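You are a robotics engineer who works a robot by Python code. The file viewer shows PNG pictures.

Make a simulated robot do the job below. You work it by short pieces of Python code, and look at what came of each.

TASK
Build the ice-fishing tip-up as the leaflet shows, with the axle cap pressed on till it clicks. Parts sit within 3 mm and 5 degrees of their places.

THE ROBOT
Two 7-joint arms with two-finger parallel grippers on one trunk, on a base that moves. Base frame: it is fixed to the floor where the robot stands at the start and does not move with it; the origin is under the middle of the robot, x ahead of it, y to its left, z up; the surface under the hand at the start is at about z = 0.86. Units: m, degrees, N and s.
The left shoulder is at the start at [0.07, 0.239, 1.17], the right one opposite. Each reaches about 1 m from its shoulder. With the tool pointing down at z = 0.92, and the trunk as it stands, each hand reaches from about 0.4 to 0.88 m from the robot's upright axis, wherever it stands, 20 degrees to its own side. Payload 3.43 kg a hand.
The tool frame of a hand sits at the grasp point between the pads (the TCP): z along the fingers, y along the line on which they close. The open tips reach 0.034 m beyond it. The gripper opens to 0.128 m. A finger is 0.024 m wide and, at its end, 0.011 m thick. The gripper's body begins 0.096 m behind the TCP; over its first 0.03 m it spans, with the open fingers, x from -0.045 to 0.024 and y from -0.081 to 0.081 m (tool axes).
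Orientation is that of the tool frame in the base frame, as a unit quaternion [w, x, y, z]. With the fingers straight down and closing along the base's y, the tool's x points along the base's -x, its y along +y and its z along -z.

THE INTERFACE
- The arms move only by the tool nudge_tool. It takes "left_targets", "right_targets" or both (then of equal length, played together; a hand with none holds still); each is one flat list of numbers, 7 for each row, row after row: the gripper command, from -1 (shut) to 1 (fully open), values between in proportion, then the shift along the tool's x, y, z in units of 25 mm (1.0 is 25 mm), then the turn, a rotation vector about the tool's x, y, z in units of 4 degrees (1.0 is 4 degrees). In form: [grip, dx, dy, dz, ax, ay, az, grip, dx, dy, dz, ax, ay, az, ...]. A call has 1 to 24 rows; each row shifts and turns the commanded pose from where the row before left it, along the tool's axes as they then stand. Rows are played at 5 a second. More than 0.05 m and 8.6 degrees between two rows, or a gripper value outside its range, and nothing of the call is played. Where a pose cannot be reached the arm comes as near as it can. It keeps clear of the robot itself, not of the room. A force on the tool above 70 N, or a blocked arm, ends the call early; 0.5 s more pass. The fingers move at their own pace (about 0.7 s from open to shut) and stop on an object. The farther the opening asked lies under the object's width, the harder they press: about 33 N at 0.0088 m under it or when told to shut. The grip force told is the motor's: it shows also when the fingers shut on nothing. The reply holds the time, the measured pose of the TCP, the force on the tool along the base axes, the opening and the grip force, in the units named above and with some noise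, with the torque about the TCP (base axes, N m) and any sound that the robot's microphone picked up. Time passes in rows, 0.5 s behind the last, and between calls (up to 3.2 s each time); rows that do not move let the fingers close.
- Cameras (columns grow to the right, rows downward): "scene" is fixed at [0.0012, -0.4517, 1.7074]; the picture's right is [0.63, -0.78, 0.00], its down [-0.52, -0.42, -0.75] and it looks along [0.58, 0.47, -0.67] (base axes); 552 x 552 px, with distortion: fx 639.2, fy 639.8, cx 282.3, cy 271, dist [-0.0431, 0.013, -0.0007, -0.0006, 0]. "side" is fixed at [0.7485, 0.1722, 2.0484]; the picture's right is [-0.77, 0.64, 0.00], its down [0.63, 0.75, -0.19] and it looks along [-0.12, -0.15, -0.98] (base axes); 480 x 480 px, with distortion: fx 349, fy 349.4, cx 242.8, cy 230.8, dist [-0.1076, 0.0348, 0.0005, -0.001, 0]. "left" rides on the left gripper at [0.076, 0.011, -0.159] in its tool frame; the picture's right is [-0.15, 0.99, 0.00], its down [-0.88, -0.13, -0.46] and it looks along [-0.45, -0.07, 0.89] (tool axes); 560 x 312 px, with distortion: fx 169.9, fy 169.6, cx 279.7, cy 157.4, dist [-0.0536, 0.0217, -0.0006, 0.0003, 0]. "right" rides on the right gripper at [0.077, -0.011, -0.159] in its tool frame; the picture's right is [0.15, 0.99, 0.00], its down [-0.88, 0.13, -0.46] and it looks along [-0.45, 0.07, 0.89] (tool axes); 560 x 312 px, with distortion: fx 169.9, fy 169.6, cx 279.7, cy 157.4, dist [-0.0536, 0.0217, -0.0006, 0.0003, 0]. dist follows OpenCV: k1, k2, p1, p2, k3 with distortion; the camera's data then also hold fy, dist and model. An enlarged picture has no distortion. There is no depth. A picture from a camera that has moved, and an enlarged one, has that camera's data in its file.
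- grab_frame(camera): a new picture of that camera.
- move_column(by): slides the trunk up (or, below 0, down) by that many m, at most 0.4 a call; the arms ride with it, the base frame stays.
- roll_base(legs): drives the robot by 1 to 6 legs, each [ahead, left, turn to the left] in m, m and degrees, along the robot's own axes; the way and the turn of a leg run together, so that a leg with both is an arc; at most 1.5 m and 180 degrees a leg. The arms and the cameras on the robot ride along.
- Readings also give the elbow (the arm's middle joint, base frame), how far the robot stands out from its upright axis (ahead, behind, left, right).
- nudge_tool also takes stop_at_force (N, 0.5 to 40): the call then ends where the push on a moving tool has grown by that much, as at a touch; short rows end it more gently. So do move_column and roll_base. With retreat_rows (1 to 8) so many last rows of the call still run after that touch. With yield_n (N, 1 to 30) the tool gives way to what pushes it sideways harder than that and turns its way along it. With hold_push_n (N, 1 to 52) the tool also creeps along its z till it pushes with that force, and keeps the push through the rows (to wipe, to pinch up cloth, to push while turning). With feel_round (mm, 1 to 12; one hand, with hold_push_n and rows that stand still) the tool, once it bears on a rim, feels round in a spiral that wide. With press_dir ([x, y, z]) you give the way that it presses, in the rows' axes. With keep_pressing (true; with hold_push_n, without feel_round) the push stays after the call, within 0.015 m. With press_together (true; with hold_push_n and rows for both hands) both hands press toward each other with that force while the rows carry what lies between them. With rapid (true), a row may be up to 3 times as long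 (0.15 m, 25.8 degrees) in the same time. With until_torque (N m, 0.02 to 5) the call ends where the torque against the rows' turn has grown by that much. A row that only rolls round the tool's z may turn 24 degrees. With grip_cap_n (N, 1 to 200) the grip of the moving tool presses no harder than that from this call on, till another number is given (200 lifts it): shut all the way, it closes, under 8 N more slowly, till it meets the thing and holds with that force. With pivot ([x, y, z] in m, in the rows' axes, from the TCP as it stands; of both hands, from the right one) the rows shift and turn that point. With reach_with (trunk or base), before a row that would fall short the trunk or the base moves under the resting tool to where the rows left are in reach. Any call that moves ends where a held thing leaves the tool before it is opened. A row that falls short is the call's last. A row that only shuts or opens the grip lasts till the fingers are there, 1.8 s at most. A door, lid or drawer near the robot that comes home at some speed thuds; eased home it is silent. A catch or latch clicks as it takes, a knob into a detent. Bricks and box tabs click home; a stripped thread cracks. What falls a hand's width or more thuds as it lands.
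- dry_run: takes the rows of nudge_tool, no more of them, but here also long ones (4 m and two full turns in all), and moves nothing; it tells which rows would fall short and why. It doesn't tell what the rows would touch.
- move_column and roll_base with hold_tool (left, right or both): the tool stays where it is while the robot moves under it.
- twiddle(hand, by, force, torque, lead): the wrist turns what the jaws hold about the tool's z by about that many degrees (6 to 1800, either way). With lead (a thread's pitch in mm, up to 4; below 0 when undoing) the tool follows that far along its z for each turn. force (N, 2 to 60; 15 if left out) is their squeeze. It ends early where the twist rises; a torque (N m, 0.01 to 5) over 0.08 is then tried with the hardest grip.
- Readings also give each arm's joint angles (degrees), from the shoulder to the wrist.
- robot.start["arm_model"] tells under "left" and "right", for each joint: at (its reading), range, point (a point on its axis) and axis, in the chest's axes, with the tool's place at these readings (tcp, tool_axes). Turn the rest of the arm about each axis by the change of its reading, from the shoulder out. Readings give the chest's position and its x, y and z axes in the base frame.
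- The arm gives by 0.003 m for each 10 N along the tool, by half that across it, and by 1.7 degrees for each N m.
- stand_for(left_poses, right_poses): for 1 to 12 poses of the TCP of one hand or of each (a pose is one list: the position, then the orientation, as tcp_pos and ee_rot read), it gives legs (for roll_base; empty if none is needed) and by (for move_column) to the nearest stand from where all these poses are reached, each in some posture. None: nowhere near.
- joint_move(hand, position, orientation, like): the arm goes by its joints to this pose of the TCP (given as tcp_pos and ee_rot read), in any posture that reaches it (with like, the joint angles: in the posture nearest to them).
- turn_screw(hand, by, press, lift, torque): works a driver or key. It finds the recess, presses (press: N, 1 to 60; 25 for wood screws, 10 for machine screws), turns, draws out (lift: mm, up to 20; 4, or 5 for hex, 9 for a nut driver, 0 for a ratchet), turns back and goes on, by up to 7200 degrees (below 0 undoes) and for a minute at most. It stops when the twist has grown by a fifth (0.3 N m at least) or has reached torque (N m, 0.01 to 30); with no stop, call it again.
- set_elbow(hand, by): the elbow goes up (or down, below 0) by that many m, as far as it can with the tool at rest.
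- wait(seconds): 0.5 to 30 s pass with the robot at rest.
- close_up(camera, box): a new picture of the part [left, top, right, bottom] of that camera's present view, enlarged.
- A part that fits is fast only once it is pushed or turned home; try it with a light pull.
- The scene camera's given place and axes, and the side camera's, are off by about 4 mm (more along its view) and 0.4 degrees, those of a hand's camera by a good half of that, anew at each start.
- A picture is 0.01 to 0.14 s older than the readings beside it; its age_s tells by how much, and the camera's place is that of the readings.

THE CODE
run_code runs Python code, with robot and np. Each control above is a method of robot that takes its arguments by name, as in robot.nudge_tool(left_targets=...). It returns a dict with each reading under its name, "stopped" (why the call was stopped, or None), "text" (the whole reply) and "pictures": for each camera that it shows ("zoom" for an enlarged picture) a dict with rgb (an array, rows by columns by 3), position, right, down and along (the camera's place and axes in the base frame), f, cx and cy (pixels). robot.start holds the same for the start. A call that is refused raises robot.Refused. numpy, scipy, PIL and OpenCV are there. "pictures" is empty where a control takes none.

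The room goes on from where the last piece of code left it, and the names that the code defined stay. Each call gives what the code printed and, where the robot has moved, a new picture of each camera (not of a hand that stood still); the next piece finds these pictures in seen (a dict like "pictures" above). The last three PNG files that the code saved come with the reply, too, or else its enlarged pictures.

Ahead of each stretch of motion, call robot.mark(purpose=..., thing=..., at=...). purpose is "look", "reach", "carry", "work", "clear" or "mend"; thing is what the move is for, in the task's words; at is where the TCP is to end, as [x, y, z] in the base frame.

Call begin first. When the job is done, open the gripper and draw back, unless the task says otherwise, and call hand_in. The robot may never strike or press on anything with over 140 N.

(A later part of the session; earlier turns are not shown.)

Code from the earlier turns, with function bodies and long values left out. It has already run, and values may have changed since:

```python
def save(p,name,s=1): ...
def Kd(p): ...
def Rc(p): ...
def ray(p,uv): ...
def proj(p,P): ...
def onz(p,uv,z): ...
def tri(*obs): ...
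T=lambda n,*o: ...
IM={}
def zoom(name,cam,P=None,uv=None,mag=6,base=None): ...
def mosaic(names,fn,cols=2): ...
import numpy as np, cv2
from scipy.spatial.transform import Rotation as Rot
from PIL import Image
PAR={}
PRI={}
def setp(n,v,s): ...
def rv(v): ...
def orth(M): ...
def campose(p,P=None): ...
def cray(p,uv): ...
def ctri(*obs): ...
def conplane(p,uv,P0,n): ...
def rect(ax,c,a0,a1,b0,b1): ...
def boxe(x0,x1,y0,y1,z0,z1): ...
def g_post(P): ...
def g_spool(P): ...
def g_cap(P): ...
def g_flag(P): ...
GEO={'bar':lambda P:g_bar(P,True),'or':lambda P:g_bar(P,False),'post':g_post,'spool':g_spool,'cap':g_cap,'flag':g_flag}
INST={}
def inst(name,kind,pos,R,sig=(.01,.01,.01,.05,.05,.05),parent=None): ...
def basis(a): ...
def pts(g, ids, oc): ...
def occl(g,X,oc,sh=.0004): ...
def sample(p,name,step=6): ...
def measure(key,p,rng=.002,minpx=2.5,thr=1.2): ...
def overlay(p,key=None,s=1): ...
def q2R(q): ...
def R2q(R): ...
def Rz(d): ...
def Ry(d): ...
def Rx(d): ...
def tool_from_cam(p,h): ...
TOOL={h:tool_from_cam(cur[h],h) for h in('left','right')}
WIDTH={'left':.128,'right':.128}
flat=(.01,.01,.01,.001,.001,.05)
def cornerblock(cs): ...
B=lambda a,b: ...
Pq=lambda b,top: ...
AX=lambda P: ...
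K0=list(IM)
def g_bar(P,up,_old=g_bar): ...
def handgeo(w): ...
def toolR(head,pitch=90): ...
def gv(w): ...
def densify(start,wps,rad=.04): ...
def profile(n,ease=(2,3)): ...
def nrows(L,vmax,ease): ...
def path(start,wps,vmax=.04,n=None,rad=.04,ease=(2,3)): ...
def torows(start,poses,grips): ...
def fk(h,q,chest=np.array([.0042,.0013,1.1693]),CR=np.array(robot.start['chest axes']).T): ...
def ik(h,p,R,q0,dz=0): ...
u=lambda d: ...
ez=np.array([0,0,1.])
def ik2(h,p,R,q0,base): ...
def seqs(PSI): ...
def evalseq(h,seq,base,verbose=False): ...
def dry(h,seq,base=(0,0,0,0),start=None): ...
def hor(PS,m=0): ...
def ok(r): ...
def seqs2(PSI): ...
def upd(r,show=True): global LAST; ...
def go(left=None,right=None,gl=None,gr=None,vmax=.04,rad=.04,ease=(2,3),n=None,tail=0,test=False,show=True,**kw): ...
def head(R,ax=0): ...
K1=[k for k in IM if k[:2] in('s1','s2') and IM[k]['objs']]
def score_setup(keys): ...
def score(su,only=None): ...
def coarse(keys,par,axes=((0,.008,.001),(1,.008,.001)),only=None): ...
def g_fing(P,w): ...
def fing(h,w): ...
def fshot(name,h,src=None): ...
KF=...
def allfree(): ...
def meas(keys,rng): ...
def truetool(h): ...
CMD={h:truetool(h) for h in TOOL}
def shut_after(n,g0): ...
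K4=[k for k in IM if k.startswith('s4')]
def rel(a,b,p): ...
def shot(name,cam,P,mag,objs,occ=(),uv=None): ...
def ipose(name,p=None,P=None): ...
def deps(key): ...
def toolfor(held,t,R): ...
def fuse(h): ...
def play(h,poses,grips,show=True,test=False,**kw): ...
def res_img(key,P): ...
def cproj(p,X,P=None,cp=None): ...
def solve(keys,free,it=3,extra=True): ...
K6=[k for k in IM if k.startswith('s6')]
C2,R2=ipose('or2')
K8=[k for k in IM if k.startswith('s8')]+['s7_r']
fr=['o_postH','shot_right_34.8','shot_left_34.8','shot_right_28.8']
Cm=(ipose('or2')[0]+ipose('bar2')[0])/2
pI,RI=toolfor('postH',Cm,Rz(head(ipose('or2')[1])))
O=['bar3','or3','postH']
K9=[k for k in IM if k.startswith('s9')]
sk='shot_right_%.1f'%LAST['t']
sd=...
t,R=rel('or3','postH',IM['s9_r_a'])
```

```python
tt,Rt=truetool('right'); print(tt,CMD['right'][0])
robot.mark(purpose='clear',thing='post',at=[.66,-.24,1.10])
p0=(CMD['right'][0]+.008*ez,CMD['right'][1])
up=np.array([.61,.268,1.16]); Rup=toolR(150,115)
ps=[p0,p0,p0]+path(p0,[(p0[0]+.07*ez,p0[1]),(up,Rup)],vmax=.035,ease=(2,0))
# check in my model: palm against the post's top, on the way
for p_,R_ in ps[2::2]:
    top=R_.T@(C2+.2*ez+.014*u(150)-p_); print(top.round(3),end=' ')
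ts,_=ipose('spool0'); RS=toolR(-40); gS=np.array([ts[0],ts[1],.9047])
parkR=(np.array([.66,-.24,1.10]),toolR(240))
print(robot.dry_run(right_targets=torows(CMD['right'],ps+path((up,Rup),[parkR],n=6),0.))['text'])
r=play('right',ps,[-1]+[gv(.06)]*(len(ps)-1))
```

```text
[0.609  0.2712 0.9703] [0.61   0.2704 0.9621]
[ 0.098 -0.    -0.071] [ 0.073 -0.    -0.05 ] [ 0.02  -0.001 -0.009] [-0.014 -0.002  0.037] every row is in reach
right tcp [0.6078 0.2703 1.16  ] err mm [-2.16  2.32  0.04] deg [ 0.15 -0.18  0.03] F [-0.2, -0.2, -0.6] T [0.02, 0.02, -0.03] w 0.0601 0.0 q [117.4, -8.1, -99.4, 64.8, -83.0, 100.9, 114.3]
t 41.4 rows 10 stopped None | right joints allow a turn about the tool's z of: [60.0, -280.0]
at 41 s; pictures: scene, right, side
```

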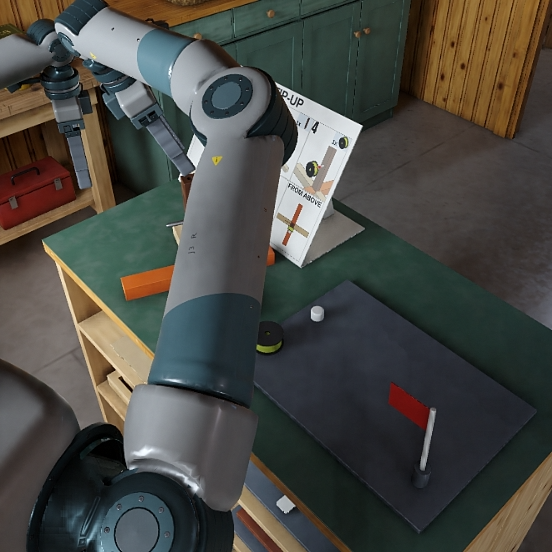

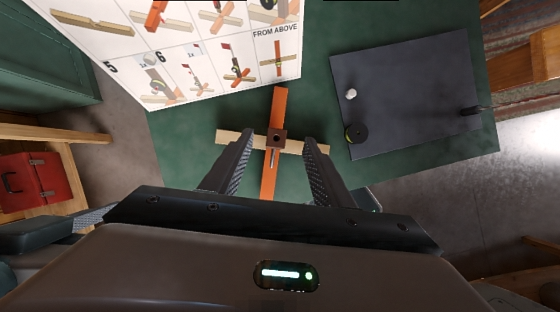

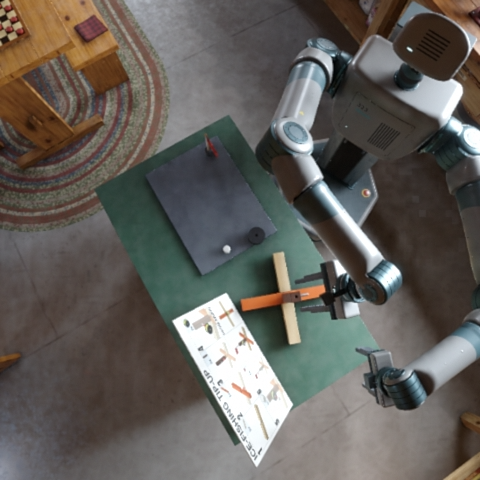

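```python
inst('post3','post',[0,0,0],np.eye(3),(.0006,.0006,.0003,.02,.02,.02),parent='or3')
A3=['bar3','or3','post3']
shot('s10_r_a','right',C2,2.4,A3); shot('s10_r_b','right',C2+.17*ez,6,A3); shot('s10_sd','side',C2+.05*ez,4.5,A3); shot('s10_r_d','right',[.62,.03,.89],5,['spool0','cap0'])
IM['s10_sd']['mask']=[[(330,60),(480,60),(480,330),(330,330)]]
robot.mark(purpose='reach',thing='spool',at=list(gS+.05*ez))
r=go(right=[(np.array([.64,.1,1.16]),toolR(180,97)),parkR],left=[(np.array([.485,.30,1.06]),toolR(-35)),(gS+np.array([-.01,.02,.11]),RS),(gS+.05*ez,RS)],gl=gv(.085),n=20,rad=.06)
```

```text
left tcp [0.5713 0.0393 0.9542] err mm [-0.29  0.77 -0.5 ] deg [ 0.08 -0.31 -0.3 ] F [0.2, 1.2, -0.2] T [-0.01, -0.04, -0.01] w 0.0855 0.1 q [94.5, 1.5, -92.6, 87.8, 94.2, -87.5, 30.0]
right tcp [ 0.6588 -0.239   1.0989] err mm [-1.22  0.95 -1.15] deg [-0.04  0.    0.16] F [0.0, 0.2, -0.6] T [-0.01, -0.01, -0.02] w 0.0601 0.1 q [107.2, 60.3, -87.7, 99.7, -78.6, 105.3, -3.2]
t 47.0 rows 20 stopped None | left joints allow a turn about the tool's z of: [200.0, -140.0] | right joints allow a turn about the tool's z of: [180.0, -170.0]
at 47 s; pictures: scene, right, left, side, 360_zoom.png, 361_zoom.png, 362_zoom.png
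```

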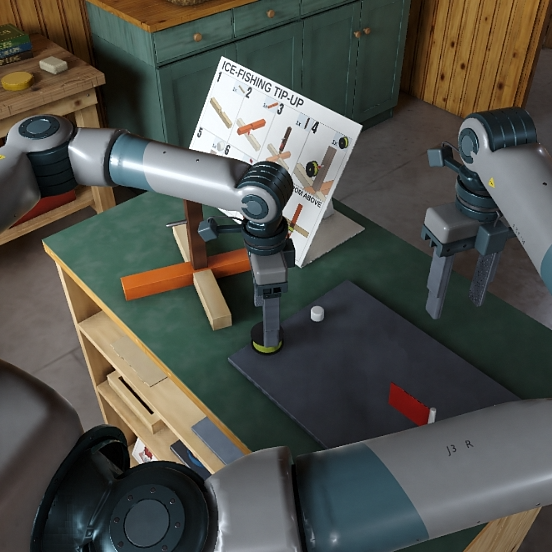

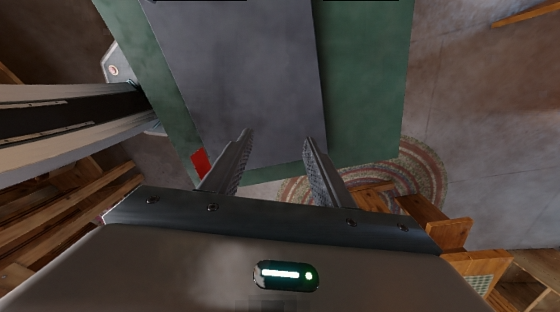

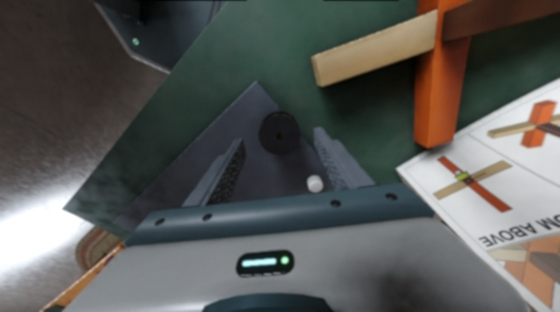

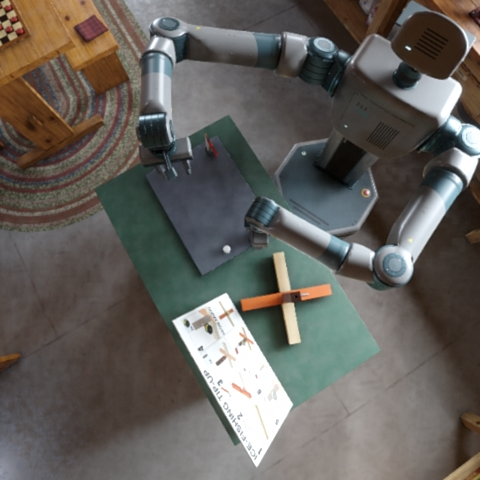

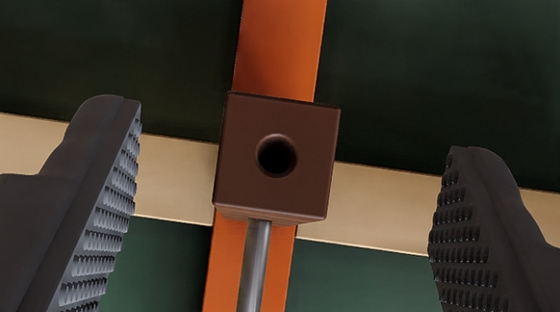

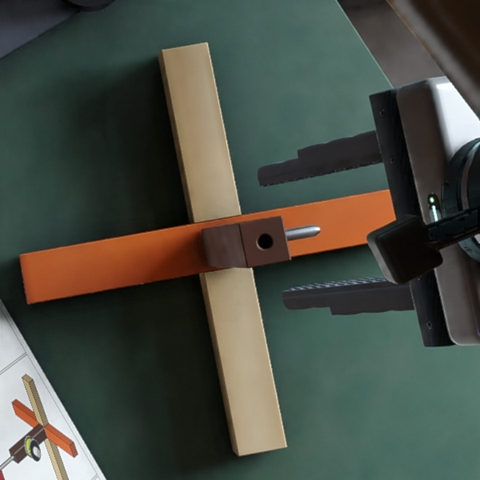

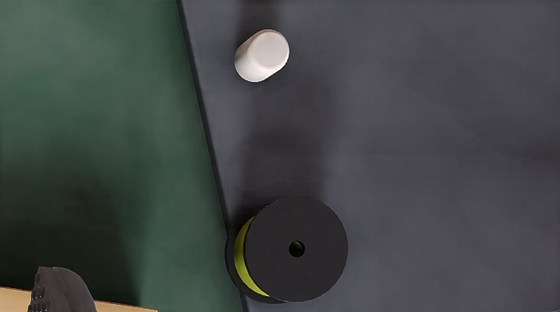

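```python
shot('s11_l_a','left',ts,3.5,['spool0','cap0']); shot('s11_l_b','left',C2+[-.02,-.05,0],2,A3); shot('s11_sc_a','scene',C2+.04*ez,3.2,A3); shot('s11_sc_b','scene',C2+.06*ez,6,A3); shot('s11_sd','side',C2+.07*ez,4.5,A3); shot('s11_sc_f','scene',TOOL['left'][0],5,['cap0'])
shot('s11_r','right',[.51,-.27,1.0],4,['flag0'])
KF+=[fshot('f11_l','left','s11_l_a'),fshot('f11_sl','left','s11_sc_f')]
K10=[k for k in IM if k.startswith('s10') or k.startswith('s11')]
for s in('shot_right_41.4','shot_left_47.0'):
    print(coarse([k for k in K10 if IM[k].get('shot')==s],s,((0,.003,.0005),(1,.003,.0005)),['bar3','or3','spool0','cap0']))
print(coarse(K10,'o_post3',((3,.02,.004),(4,.02,.004)),['post3']))
IM['s11_sc_a']['mask']=[[(0,0),(552,0),(552,330),(430,330),(400,230),(330,200),(290,200),(260,130),(0,60)]]
IM['s11_sc_b']['mask']=[[(0,0),(552,0),(552,330),(300,230),(280,130),(0,0)]]
KALL=K0+K1+KF+K4+K6+K8+K9+K10
for rng in(.002,.0015,.001):
    meas(K10+KF[-2:],rng); meas(K8+K9,.001); c,sd=solve(KALL,allfree(),it=1)
for k in allfree():
    if k[:2] in('ca','d_','in') or k in('o_bar3','o_or3','o_post3','o_spool0','o_cap0','o_flag0') or k[-4:] in('41.4','47.0'): print(k,(PAR[k]*1000).round(2),'+-',(sd[k]*1000).round(1))
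mosaic([overlay(IM[k]) for k in K10+['f11_l'] if IM[k]['cam'] in('left','right')],'b.png')
mosaic([overlay(IM[k]) for k in ['s11_sc_a','s11_sc_b','s11_sd','f11_sl']],'c.png',2)
```

```text
[ 0.0025 -0.0025  0.      0.      0.      0.    ]
[-0.001 -0.001  0.     0.     0.     0.   ]
[0.    0.    0.    0.004 0.    0.   ]
cam_scene [-2.    1.01 -1.87  3.07  5.46 -2.42] +- [0.3 0.5 1.5 0.4 0.3 0.4]
cam_side [-3.5   0.49  1.63  5.61  6.25  0.4 ] +- [0.8 0.9 2.8 0.8 0.7 0.3]
cam_left [ 2.26 -1.09 -3.09 -1.47 -2.56  1.07] +- [0.2 0.3 0.6 1.  0.9 0.6]
cam_right [ 1.17 -0.29  3.62 -0.86 -0.11  0.32] +- [0.1 0.2 0.4 0.7 0.6 0.5]
d_bar [300.33  35.71  29.31  36.99  14.9   22.61  14.7 ] +- [0.1 0.  0.1 0.1 0.1 0.1 0.1]
d_post [199.76  27.06  27.97  20.08  14.17 110.    40.03   3.92   4.41  27.56] +- [0.1 0.  0.1 0.1 0.2 0.1 3.  0.  0.1 0.1]
d_spool [28.98 25.79  3.    4.32 26.  ] +- [0.  0.2 0.  0.1 0. ]
d_cap [12.19 17.93  3.  ] +- [0.1 0.3 0. ]
d_flag [  4.01 135.    70.55   2.35  48.71] +- [0.  0.  0.1 2.3 2.3]
o_spool0 [571.49  38.36 895.51  -0.06  -0.14  -0.  ] +- [0.1 0.1 0.3 0.9 1.  0. ]
o_cap0 [678.19   8.51 887.97   0.01  -0.02   0.  ] +- [0.2 0.1 0.4 1.  1.  0. ]
o_flag0 [ 506.49 -296.69 1031.93   -7.01   10.68  -50.26] +- [0.2 0.2 2.4 1.3 1.8 1.8]
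d_fing [11.95 10.18 34.52  0.96] +- [0.1 0.1 0.3 0.1]
in_left [-1.62  0.69] +- [1.9 0.6]
in_right [-1.54 -0.65] +- [1.2 0.7]
in_scene [-3.11  0.  ] +- [1.4 0. ]
in_side [-4.63  0.  ] +- [2.5 0. ]
o_bar3 [629.07 259.19 890.73   0.03  -0.27  -0.06] +- [0.1 0.2 0.3 0.8 0.9 0.4]
o_or3 [-0.11 -0.22  0.08 -0.8  -0.09  1.24] +- [0.1 0.1 0.1 1.2 1.7 0.7]
o_post3 [ 0.3  -0.8   0.06 -1.02 -3.05  6.89] +- [0.1 0.2 0.1 2.  1.4 2.8]
shot_left_41.4 [0. 0. 0. 0. 0. 0.] +- [0.5 0.5 0.5 1.2 1.2 1.2]
shot_right_41.4 [ 1.05 -1.17 -0.63 -2.04 -2.16  0.72] +- [0.3 0.3 0.3 0.7 0.8 0.6]
shot_left_47.0 [-0.85 -0.43 -0.11 -0.43  0.81 -2.11] +- [0.2 0.2 0.3 0.9 1.  0.8]
shot_right_47.0 [ 0.02 -0.36  0.19 -0.66 -0.11  0.35] +- [0.4 0.3 0.5 1.1 1.  1.1]
at 47 s; pictures: b.png, c.png
```

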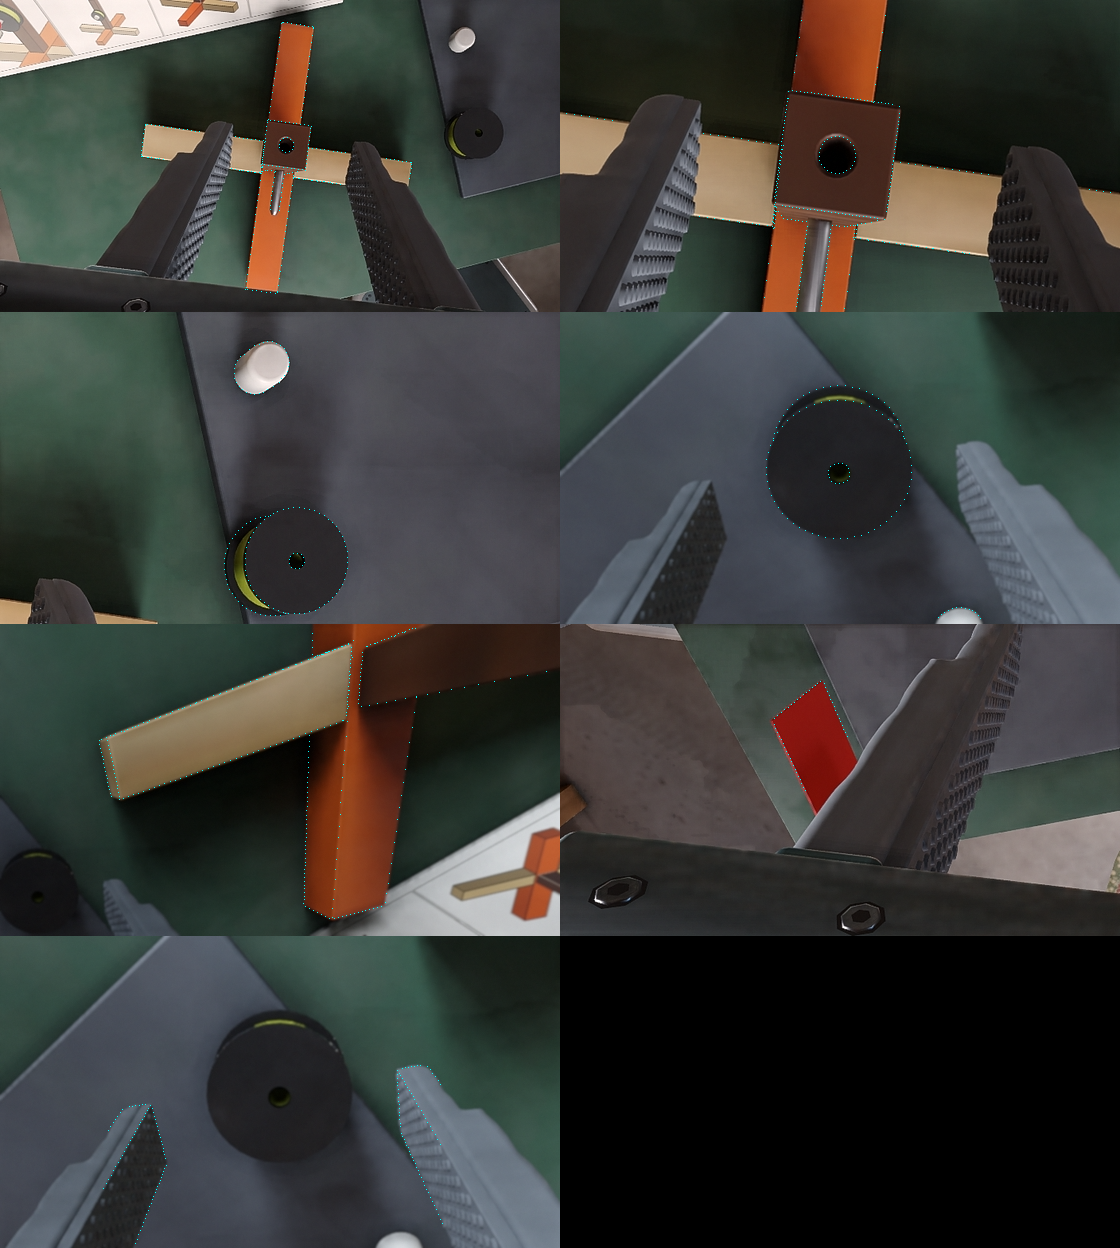

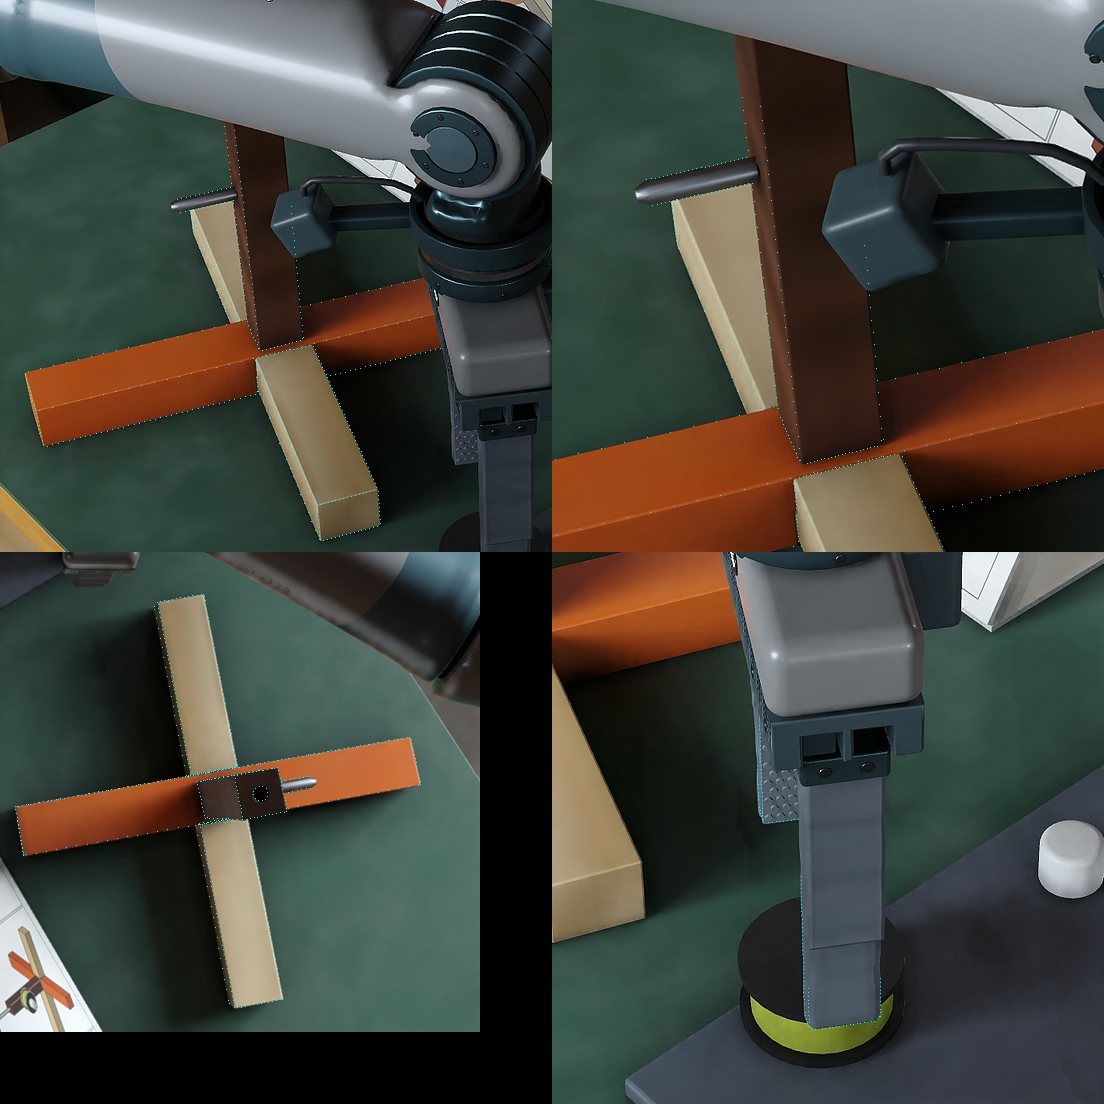

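```python
def handboxes(w,extra=()):
    h=w/2
    return [(-.013,.013,h,h+.012,-.1,.034),(-.013,.013,-h-.012,-h,-.1,.034),(-.014,.014,h,h+.019,-.1,.008),(-.014,.014,-h-.019,-h,-.1,.008),(-.046,.026,-.083,.083,-.16,-.096),(-.055,.055,-.055,.055,-.29,-.16),(0,.112,-.035,.035,-.21,-.145)]+list(extra)
def cloud(names,step=.005):
    out=[]
    for n in names:
        g=GEO[INST[n]['kind']](PAR); t,R=ipose(n); P=[]
        for b in g[3]:
            P.append(np.stack(np.meshgrid(*[np.linspace(b[2*i],b[2*i+1],int((b[2*i+1]-b[2*i])/step/1.5)+2) for i in range(3)]),-1).reshape(-1,3))
        for a,b,r_ in g[4]:
            u_,v_=basis(np.array(b)-a)
            P.append(np.array([np.array(a)*(1-f)+np.array(b)*f+r_*(np.cos(x)*u_+np.sin(x)*v_) for f in np.linspace(0,1,8) for x in np.arange(12)*.5236]))
        out.append(np.vstack(P)@R.T+t)
    return np.vstack(out)
def clear(poses,boxes,pc):
    o=[]
    for p,R in poses:
        q=(pc-p)@R; d=1; zmin=9
        for b in boxes:
            lo=np.array(b[0::2]);hi=np.array(b[1::2]); d=min(d,np.linalg.norm(np.maximum(0,np.maximum(lo-q,q-hi)),axis=1).min())
            zmin=min(zmin,p[2]+np.minimum(R[2]*lo,R[2]*hi).sum())
        o.append((int(d*1000),int((zmin-.861)*1000)))
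    return o
ts,_=ipose('spool0'); gS=np.array([ts[0],ts[1],.905])
inst('spoolH','spool',RS.T@(ts-gS),RS.T,(.002,.001,.002,.03,.02,1e-5),parent='left')
def axle(post,d):
    t,R=ipose(post); return t+R@np.array([PAR['d_post'][9]/2+d,0,PAR['d_post'][5]]),R[:,0]
def onaxle(held,post,d):
    """held part's top face d from the post's face, its z along the axle; camera below"""
    a,n=axle(post,d); th,Rh=ipose(held); R0=toolR(np.degrees(np.arctan2(-n[1],-n[0])),0); z0=R0@Rh[:,2]
    ax=np.cross(z0,n); R=rv(ax/max(np.linalg.norm(ax),1e-12)*np.arcsin(np.linalg.norm(ax)))@R0
    return a-R@th,R
HS=.026
pS,RSa=onaxle('spoolH','post3',.040+.008+HS); n_=axle('post3',0)[1]; print(pS,RSa)
wS=[(gS+.075*ez,RS),(np.array([.50,.17,1.02]),toolR(-35,48)),(pS+.045*n_+.004*ez,RSa),(pS,RSa)]
ps=path((gS,RS),wS,n=24,rad=.05)
print(clear(ps,handboxes(.058,[(-.029,.029,-.029,.029,.009,.035)]),cloud(A3)))
CMD['left']=truetool('left')
print(robot.dry_run(left_targets=torows(CMD['left'],[(gS,RS)]+ps[1:-2:2]+[ps[-1],(pS-.05*n_,RSa)],-1))['text'])
robot.mark(purpose='reach',thing='spool',at=list(gS))
r=go(left=[(gS,RS)],vmax=.015,ease=(1,3),tail=3,gl=shut_after(2,gv(.08)))
```

```text
[0.545  0.3077 1.0011] [[-0.002   0.4953  0.8687]
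 [ 0.0011  0.8687 -0.4953]
 [-1.     -0.     -0.0023]]
[(41, 17), (41, 35), (51, 62), (60, 82), (62, 88), (63, 91), (65, 94), (68, 97), (73, 101), (74, 105), (81, 109), (83, 111), (73, 111), (61, 111), (50, 110), (37, 110), (28, 100), (27, 84), (34, 68), (41, 52), (43, 37), (28, 30), (15, 29), (8, 28)]
every row is in reach
left tcp [0.5723 0.038  0.9045] err mm [ 0.79 -0.32 -0.46] deg [0.12 0.15 0.17] F [-0.3, 0.2, 0.2] T [-0.03, -0.01, 0.01] w 0.0573 32.6 q [90.5, 1.0, -94.9, 87.1, 90.6, -85.2, 30.4]
t 49.4 rows 9 stopped None | left joints allow a turn about the tool's z of: [200.0, -140.0]
at 49 s; pictures: scene, left, side
```

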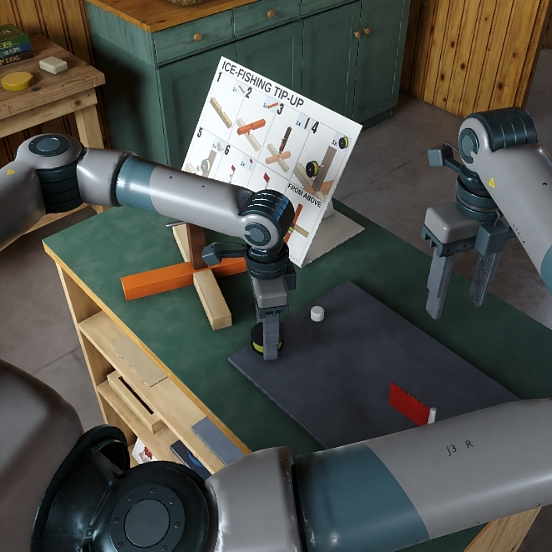

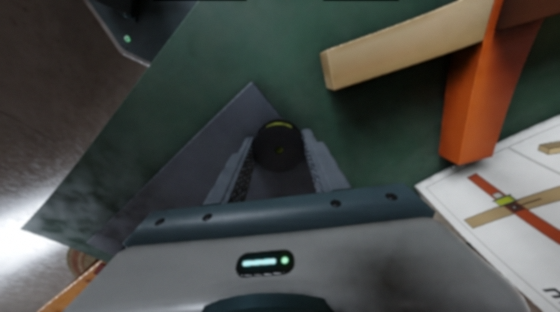

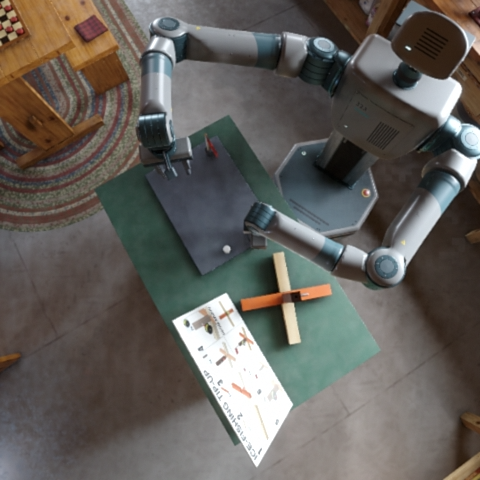

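```python
shot('s12_l','left',ts,4,['spoolH']); 
robot.mark(purpose='carry',thing='spool',at=list(pS))
r=play('left',ps,-1)
```

```text
left tcp [0.5442 0.3091 0.9989] err mm [-0.79  1.4  -2.18] deg [-0.24  0.04  0.11] F [-0.4, -0.1, -0.5] T [0.01, 0.02, -0.02] w 0.0573 32.8 q [38.1, 58.3, -54.9, 126.2, -5.4, -14.0, 68.3]
t 55.1 rows 24 stopped None | left joints allow a turn about the tool's z of: [320.0, -210.0]
at 55 s; pictures: scene, left, side, 385_zoom.png
```

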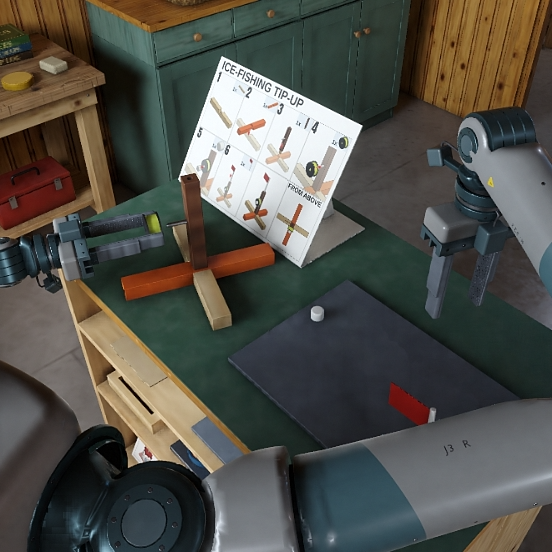

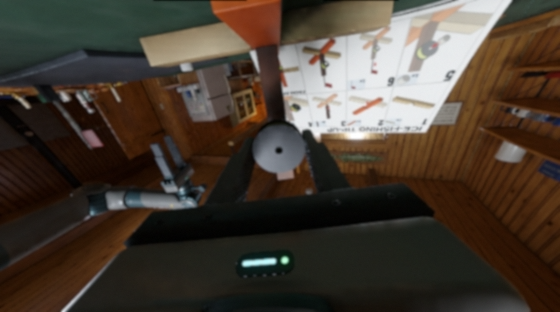

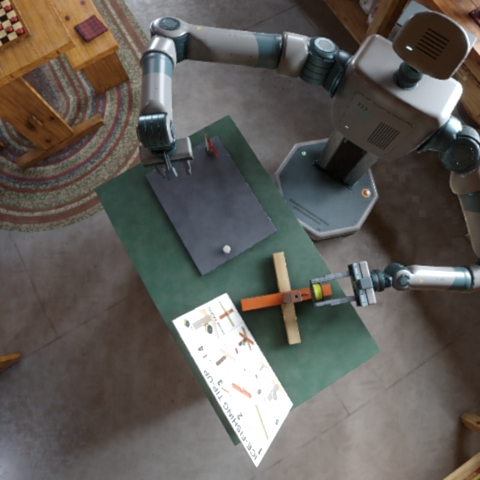

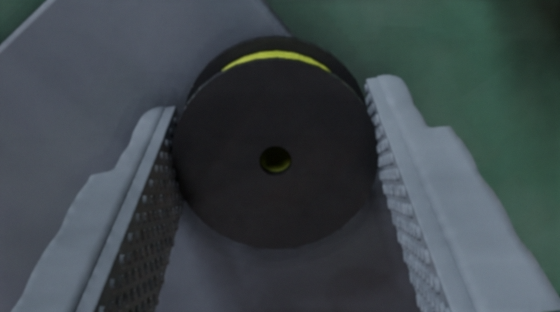

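```python
O=A3+['spoolH']; aT=axle('post3',.04)[0]; fl=fing('left',WIDTH['left'])
shot('s13_sc','scene',aT+.005*n_,6,O); shot('s13_sc2','scene',C2+.1*ez,3,O); shot('s13_sd','side',aT,6,O); shot('s13_l_a','left',aT-.04*ez,1.8,O); shot('s13_l_b','left',aT+.03*n_,4.5,O); shot('s13_l_c','left',C2+.03*ez,4,O)
KF13=[fshot('f13_sc','left','s13_sc'),fshot('f13_sd','left','s13_sd')]
K13=[k for k in IM if k.startswith('s13')]+KF13; sk='shot_left_%.1f'%LAST['t']
print(coarse(K13,sk,((0,.003,.001),(1,.003,.001),(2,.003,.001))))
for rng in(.002,.0015,.001):
    meas(K13,rng); c,sd=solve(K13,['o_spoolH',sk],it=2)
for k in ['o_spoolH',sk]: print(k,(PAR[k]*1000).round(2),(sd[k]*1000).round(2))
def axrel(post,held,p,H):
    t,R=rel(post,held,p); t=t-[PAR['d_post'][9]/2,0,PAR['d_post'][5]]
    print('top face',(t*1000).round(2),'far face',((t-H*R[:,2])*1000).round(2),'tilt deg (y,z)',np.degrees(R[1:,2]).round(2))
axrel('post3','spoolH',IM['s13_sc'],HS)
mosaic([overlay(IM[k]) for k in ['s13_l_a','s13_l_b','s13_l_c']],'b.png')
mosaic([overlay(IM[k]) for k in ['s13_sc','s13_sc2','s13_sd','f13_sc']],'c.png',2)
```

```text
[-0.001  0.     0.002  0.     0.     0.   ]
o_spoolH [  0.2    0.09   8.92   0.93 -11.93   0.  ] [0.11 0.1  0.19 3.83 3.72 0.01]
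shot_left_55.1 [ 0.25  0.36  1.51 -0.71 -0.49 -1.45] [0.19 0.16 0.19 0.57 0.64 0.7 ]
top face [75.98 -1.16 -0.74] far face [49.99 -1.14 -0.37] tilt deg (y,z) [-0.02 -0.81]
at 55 s; pictures: b.png, c.png
```

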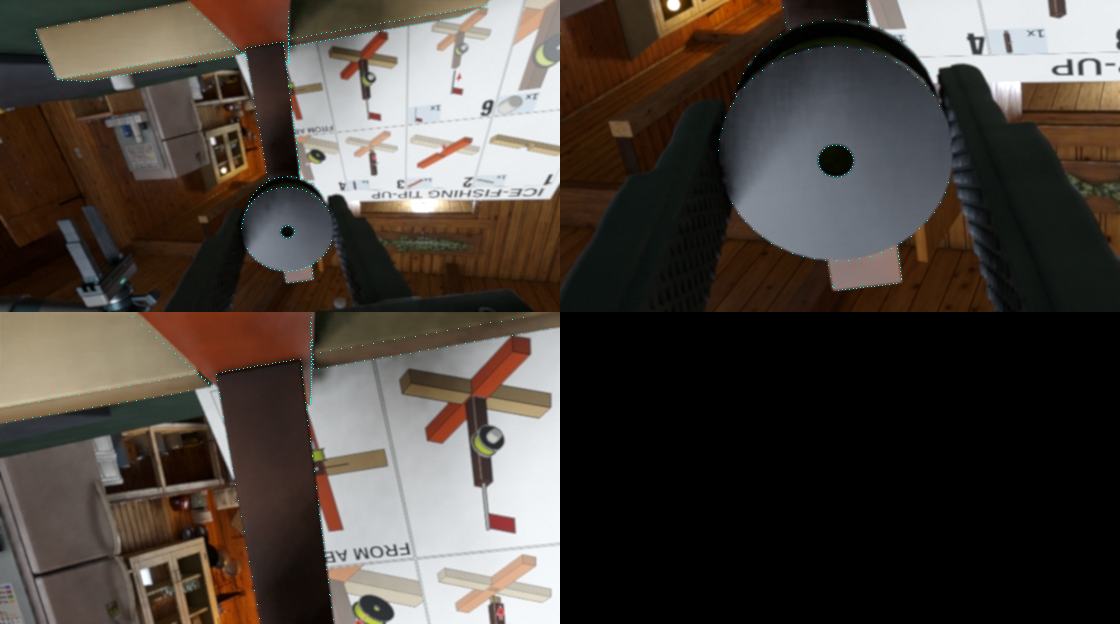

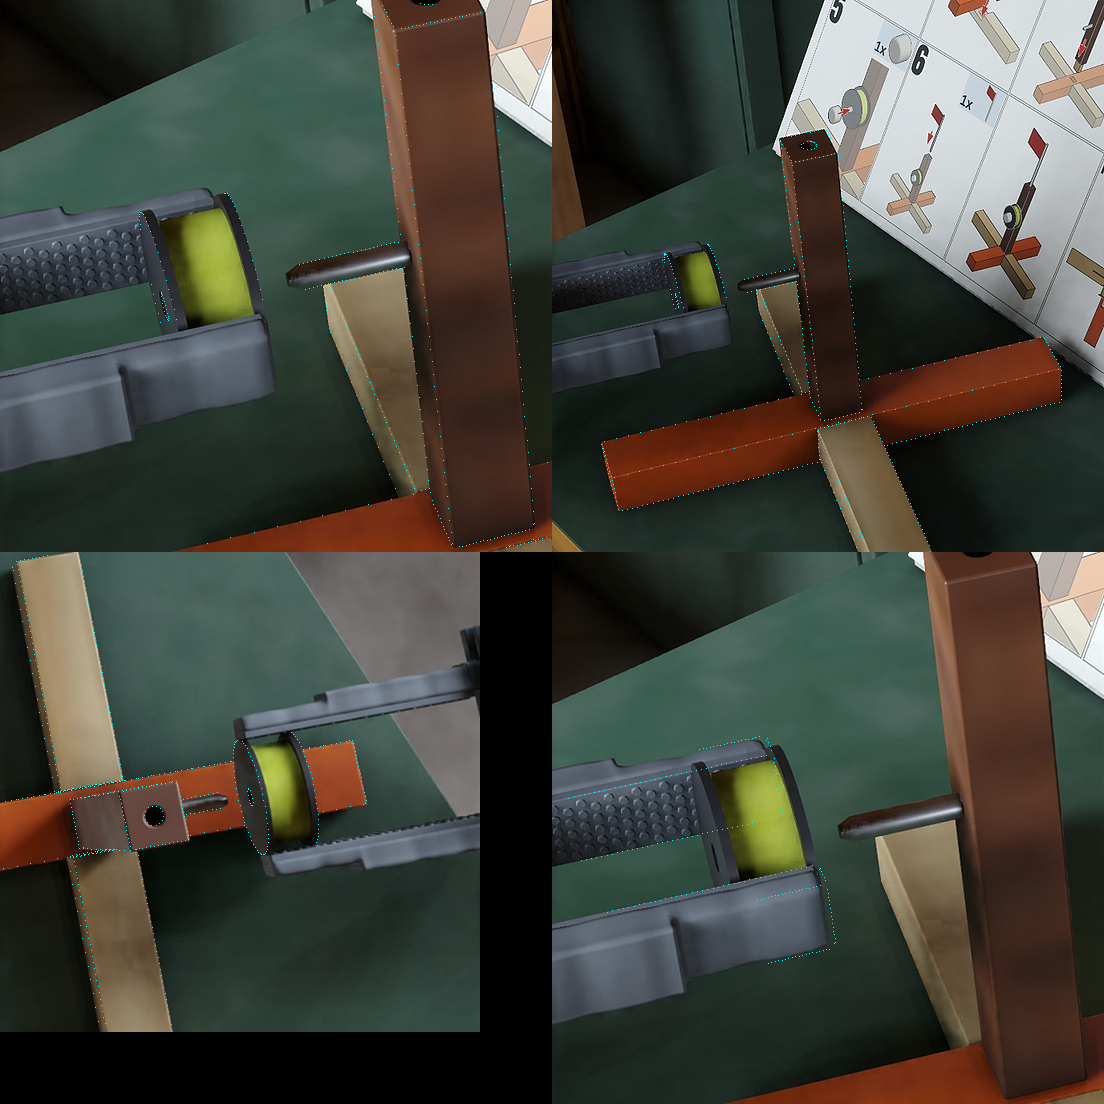

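```python
PRI['o_spoolH'][1][3:5]=.005; solve(K13,['o_spoolH',sk,'o_post3'],it=2); axrel('post3','spoolH',IM['s13_sc'],HS)
a0,n_=axle('post3',0)
tip=conplane(IM['s13_sc'],(288,277),a0,np.cross(n_,ez)); print('tip',((tip-a0)@n_*1000),(tip-a0)[2]*1000)
CMD['left']=truetool('left')
S_=lambda d: onaxle('spoolH','post3',d+HS)
robot.mark(purpose='carry',thing='spool',at=list(S_(.001)[0]))
r=play('left',[S_(d) for d in(.047,.044,.0415,.039,.0365,.034,.032)],-1,stop_at_force=4)
shot('s14_sc','scene',aT,6,A3+['spoolH']); shot('s14_sd','side',aT,6,A3+['spoolH'])
mosaic([overlay(IM[k]) for k in ['s14_sc','s14_sd']],'c.png',2)
```

```text
top face [75.82 -1.24 -0.58] far face [49.82 -1.19 -0.4 ] tilt deg (y,z) [-0.12 -0.4 ]
tip 37.26882955796032 0.40504870335111853
left tcp [0.5594 0.2993 0.999 ] err mm [ 0.3  -0.29 -2.17] deg [0.13 0.38 0.13] F [0.5, 0.8, 0.2] T [0.05, 0.0, -0.01] w 0.0573 33.4 q [41.6, 56.2, -57.8, 125.0, -3.8, -15.7, 67.0]
t 57.0 rows 7 stopped None | left joints allow a turn about the tool's z of: [320.0, -210.0]
at 57 s; pictures: scene, left, side, c.png
```

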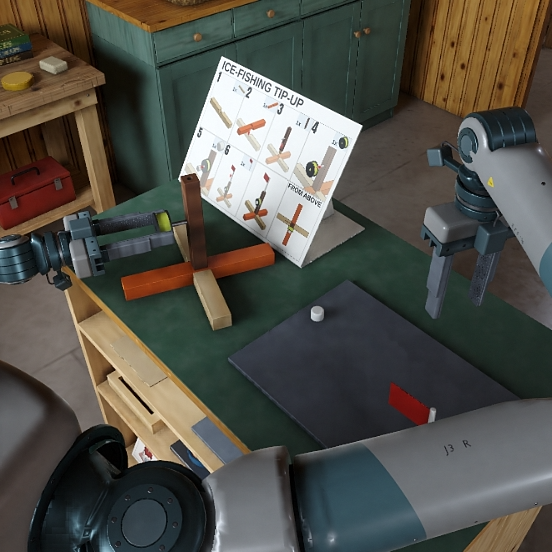

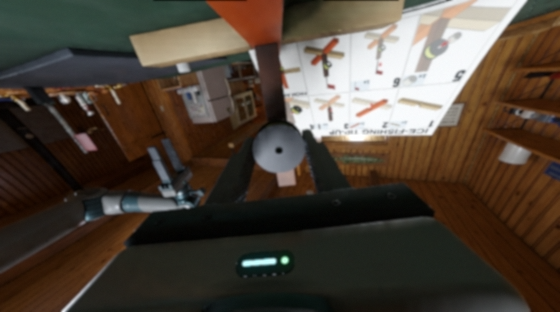

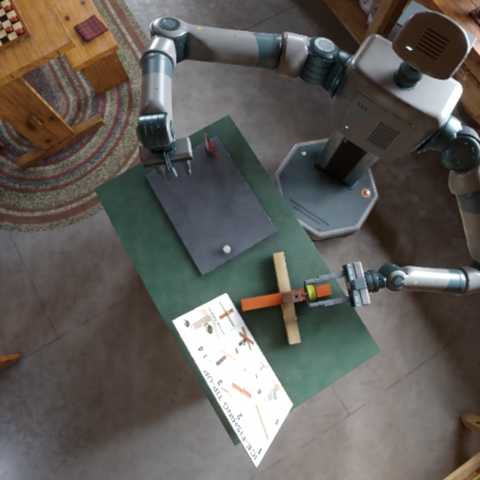

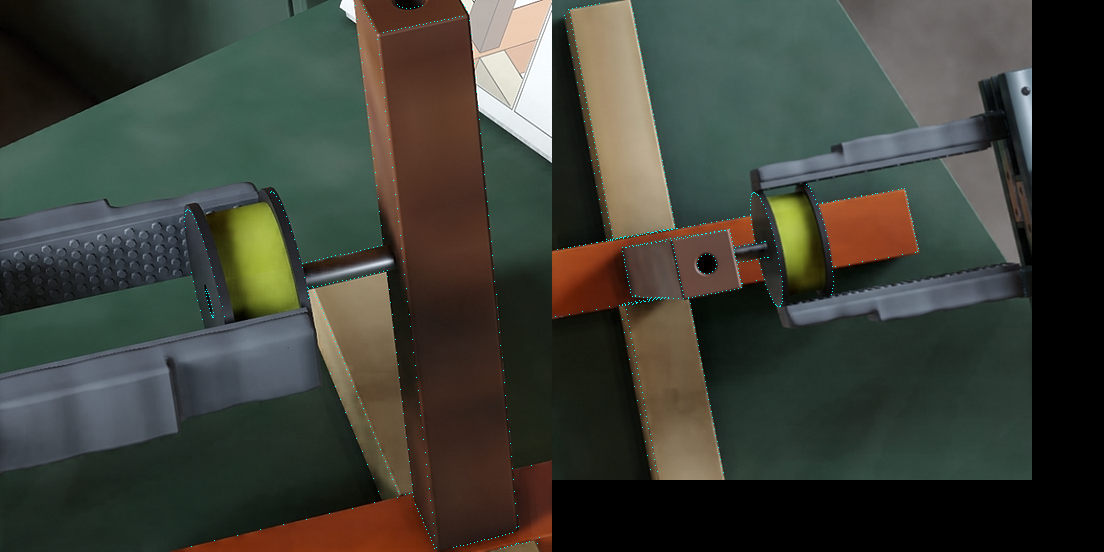

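```python
PAR['d_post'][6]=.0375; PRI['d_post'][0][6]=.0375
r=play('left',[S_(d) for d in(.028,.023,.018,.013,.009,.0055,.003,.0012,.0002)],-1,stop_at_force=4)
inst('bar4','bar',*ipose('bar3'),flat); inst('or4','or',PAR['o_or3'][:3],Rz(90),(.0006,.0006,.0003,.002,.002,.02),parent='bar4'); inst('post4','post',PAR['o_post3'][:3],np.eye(3),(.0006,.0006,.0003,.02,.02,.02),parent='or4')
A4=['bar4','or4','post4']; O=A4+['spoolH']
shot('s15_sc','scene',aT,6,O); shot('s15_sc2','scene',C2+.1*ez,3,O); shot('s15_sd','side',C2+.08*ez,4.5,O); shot('s15_l','left',aT,2,O)
K15=[k for k in IM if k.startswith('s15')]; sk='shot_left_%.1f'%LAST['t']; PAR[sk][:]=PAR['shot_left_55.1']
for rng in(.002,.0015,.001):
    meas(K15,rng); c,sd=solve(K15,['o_bar4','o_or4','o_post4',sk],it=2)
for k in ['o_bar4','o_or4','o_post4',sk]: print(k,(PAR[k]*1000).round(2))
axrel('post4','spoolH',IM['s15_sc'],HS)
mosaic([overlay(IM[k]) for k in K15],'c.png',2)
```

```text
left tcp [0.5863 0.282  0.9994] err mm [-0.4  -1.86 -1.77] deg [ 0.05  0.35 -0.08] F [-0.5, -0.2, 0.2] T [0.03, -0.01, -0.01] w 0.0573 33.2 q [45.2, 52.1, -60.4, 121.8, -2.5, -17.1, 65.5]
t 59.3 rows 9 stopped None | left joints allow a turn about the tool's z of: [320.0, -210.0]
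o_bar4 [629.03 259.12 890.89  -0.12  -0.14   0.3 ]
o_or4 [-0.06 -0.05  0.19 -0.36  0.58  1.03]
o_post4 [ 0.15 -0.48  0.07 -5.81 -4.68 21.53]
shot_left_59.3 [ 0.25  0.53  0.81 -0.49 -0.67  0.55]
top face [26.15 -0.28 -1.29] far face [ 0.15  0.07 -1.33] tilt deg (y,z) [-0.78  0.08]
at 59 s; pictures: scene, left, side, c.png
```

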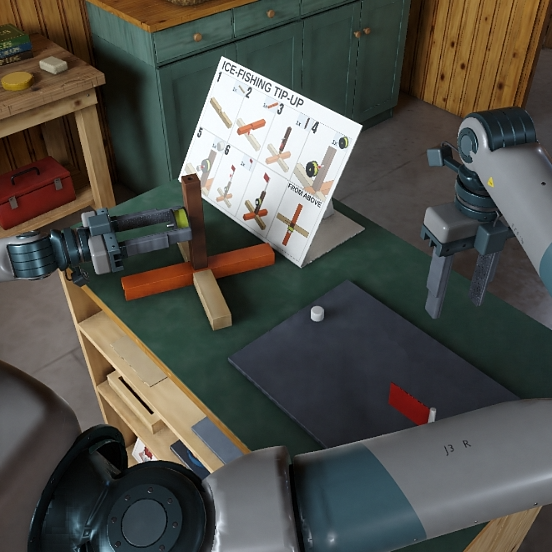

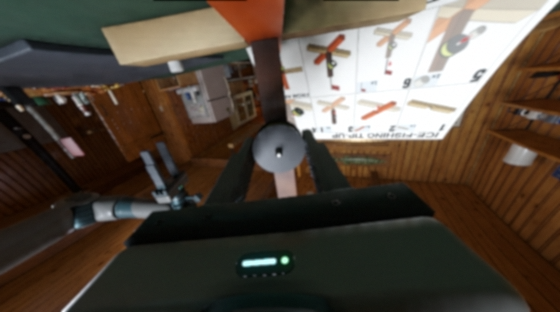

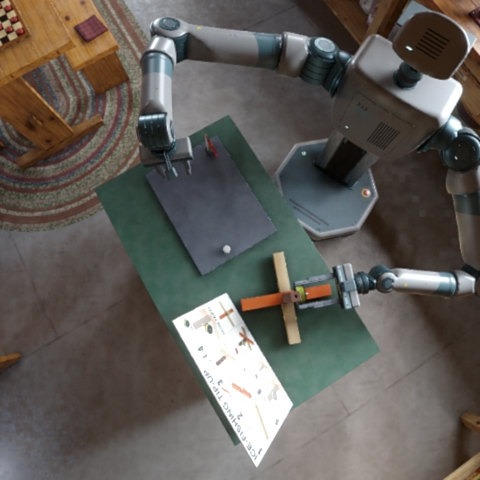

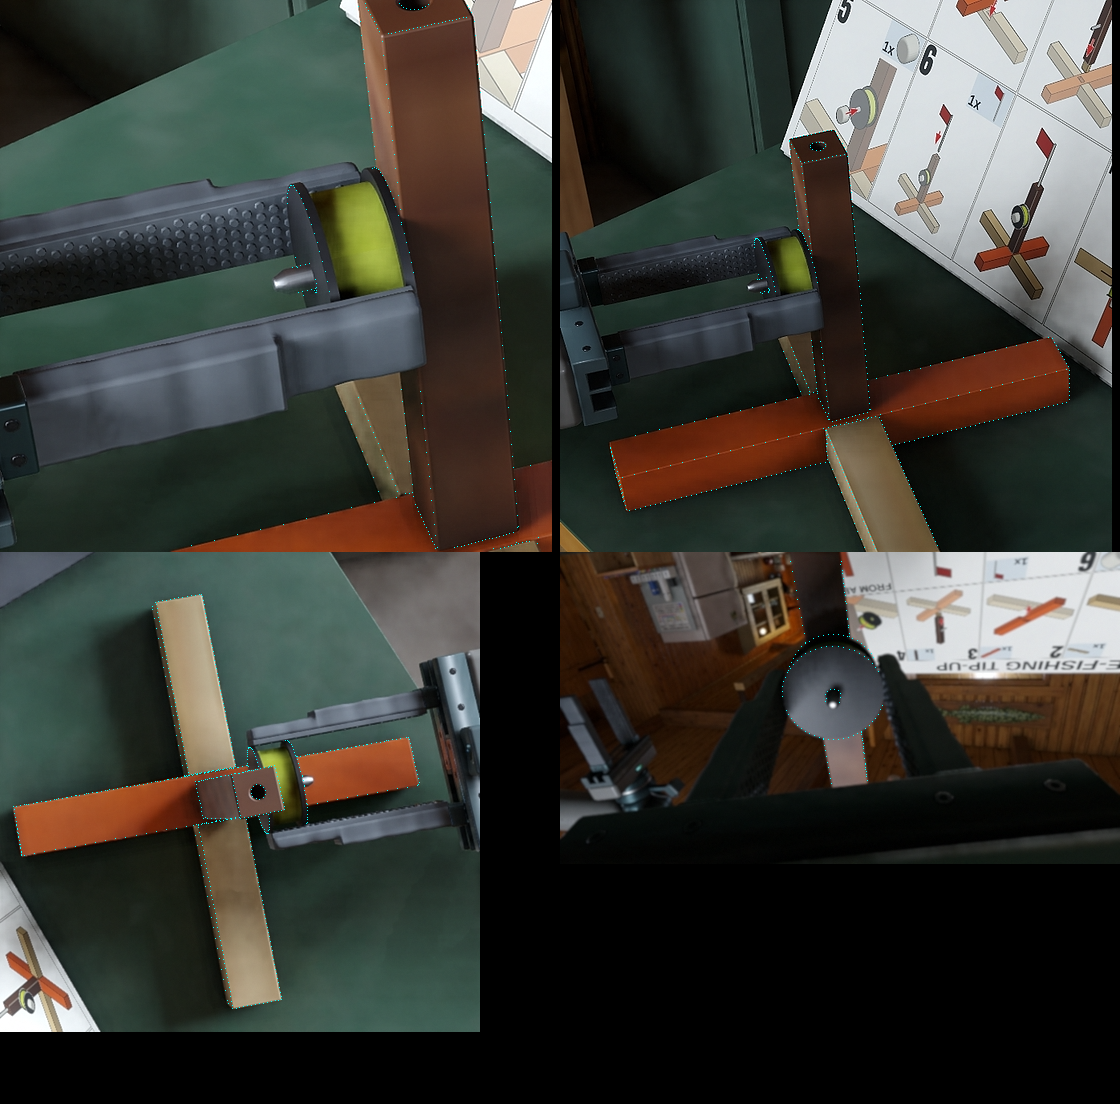

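```python
tc,_=ipose('cap0'); RC=toolR(-42); gC=np.array([tc[0],tc[1],.870+.004+.034])
inst('spool4','spool',[.0138+.026,0,.1097],Ry(90),(.001,.0005,.0005,.02,.02,.02),parent='post4'); A4s=A4+['spool4']
p0=CMD['left']
w=[(p0[0]+.085*n_+.004*ez,p0[1]),(np.array([.505,.16,1.025]),toolR(-35,50)),(gC+np.array([-.015,.015,.09]),RC),(gC+.04*ez,RC)]
ps=path(p0,w,n=24,rad=.05); print(clear(ps,handboxes(.078),cloud(A4s)))
robot.mark(purpose='clear',thing='spool',at=list(w[0][0]))
r=play('left',[p0],[gv(.078)])
robot.mark(purpose='reach',thing='axle cap',at=list(w[-1][0]))
r=play('left',ps,[gv(.078)]*10+[gv(.05)]*14)
```

```text
[(8, 29), (9, 30), (32, 32), (44, 45), (35, 61), (25, 78), (18, 95), (19, 113), (17, 127), (26, 127), (39, 127), (50, 127), (57, 126), (64, 124), (62, 120), (60, 116), (64, 113), (74, 109), (96, 107), (119, 102), (126, 89), (127, 72), (125, 59), (124, 53)]
left tcp [0.5861 0.2819 0.9994] err mm [-0.63 -1.97 -1.7 ] deg [ 0.05  0.41 -0.08] F [-0.4, 0.2, 0.3] T [0.01, 0.0, 0.01] w 0.0779 0.1 q [45.2, 52.2, -60.5, 121.9, -2.4, -17.2, 65.5]
t 59.8 rows 1 stopped None | left joints allow a turn about the tool's z of: [320.0, -210.0]
left tcp [0.6794 0.0073 0.9461] err mm [ 1.22 -1.24 -1.91] deg [0.24 0.08 0.02] F [-0.6, -0.1, 0.3] T [-0.01, 0.0, 0.02] w 0.0501 0.0 q [93.4, -12.3, -94.0, 53.6, 95.2, -88.2, 7.9]
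t 65.4 rows 24 stopped None | left joints allow a turn about the tool's z of: [170.0, -170.0]
at 65 s; pictures: scene, left, side
```

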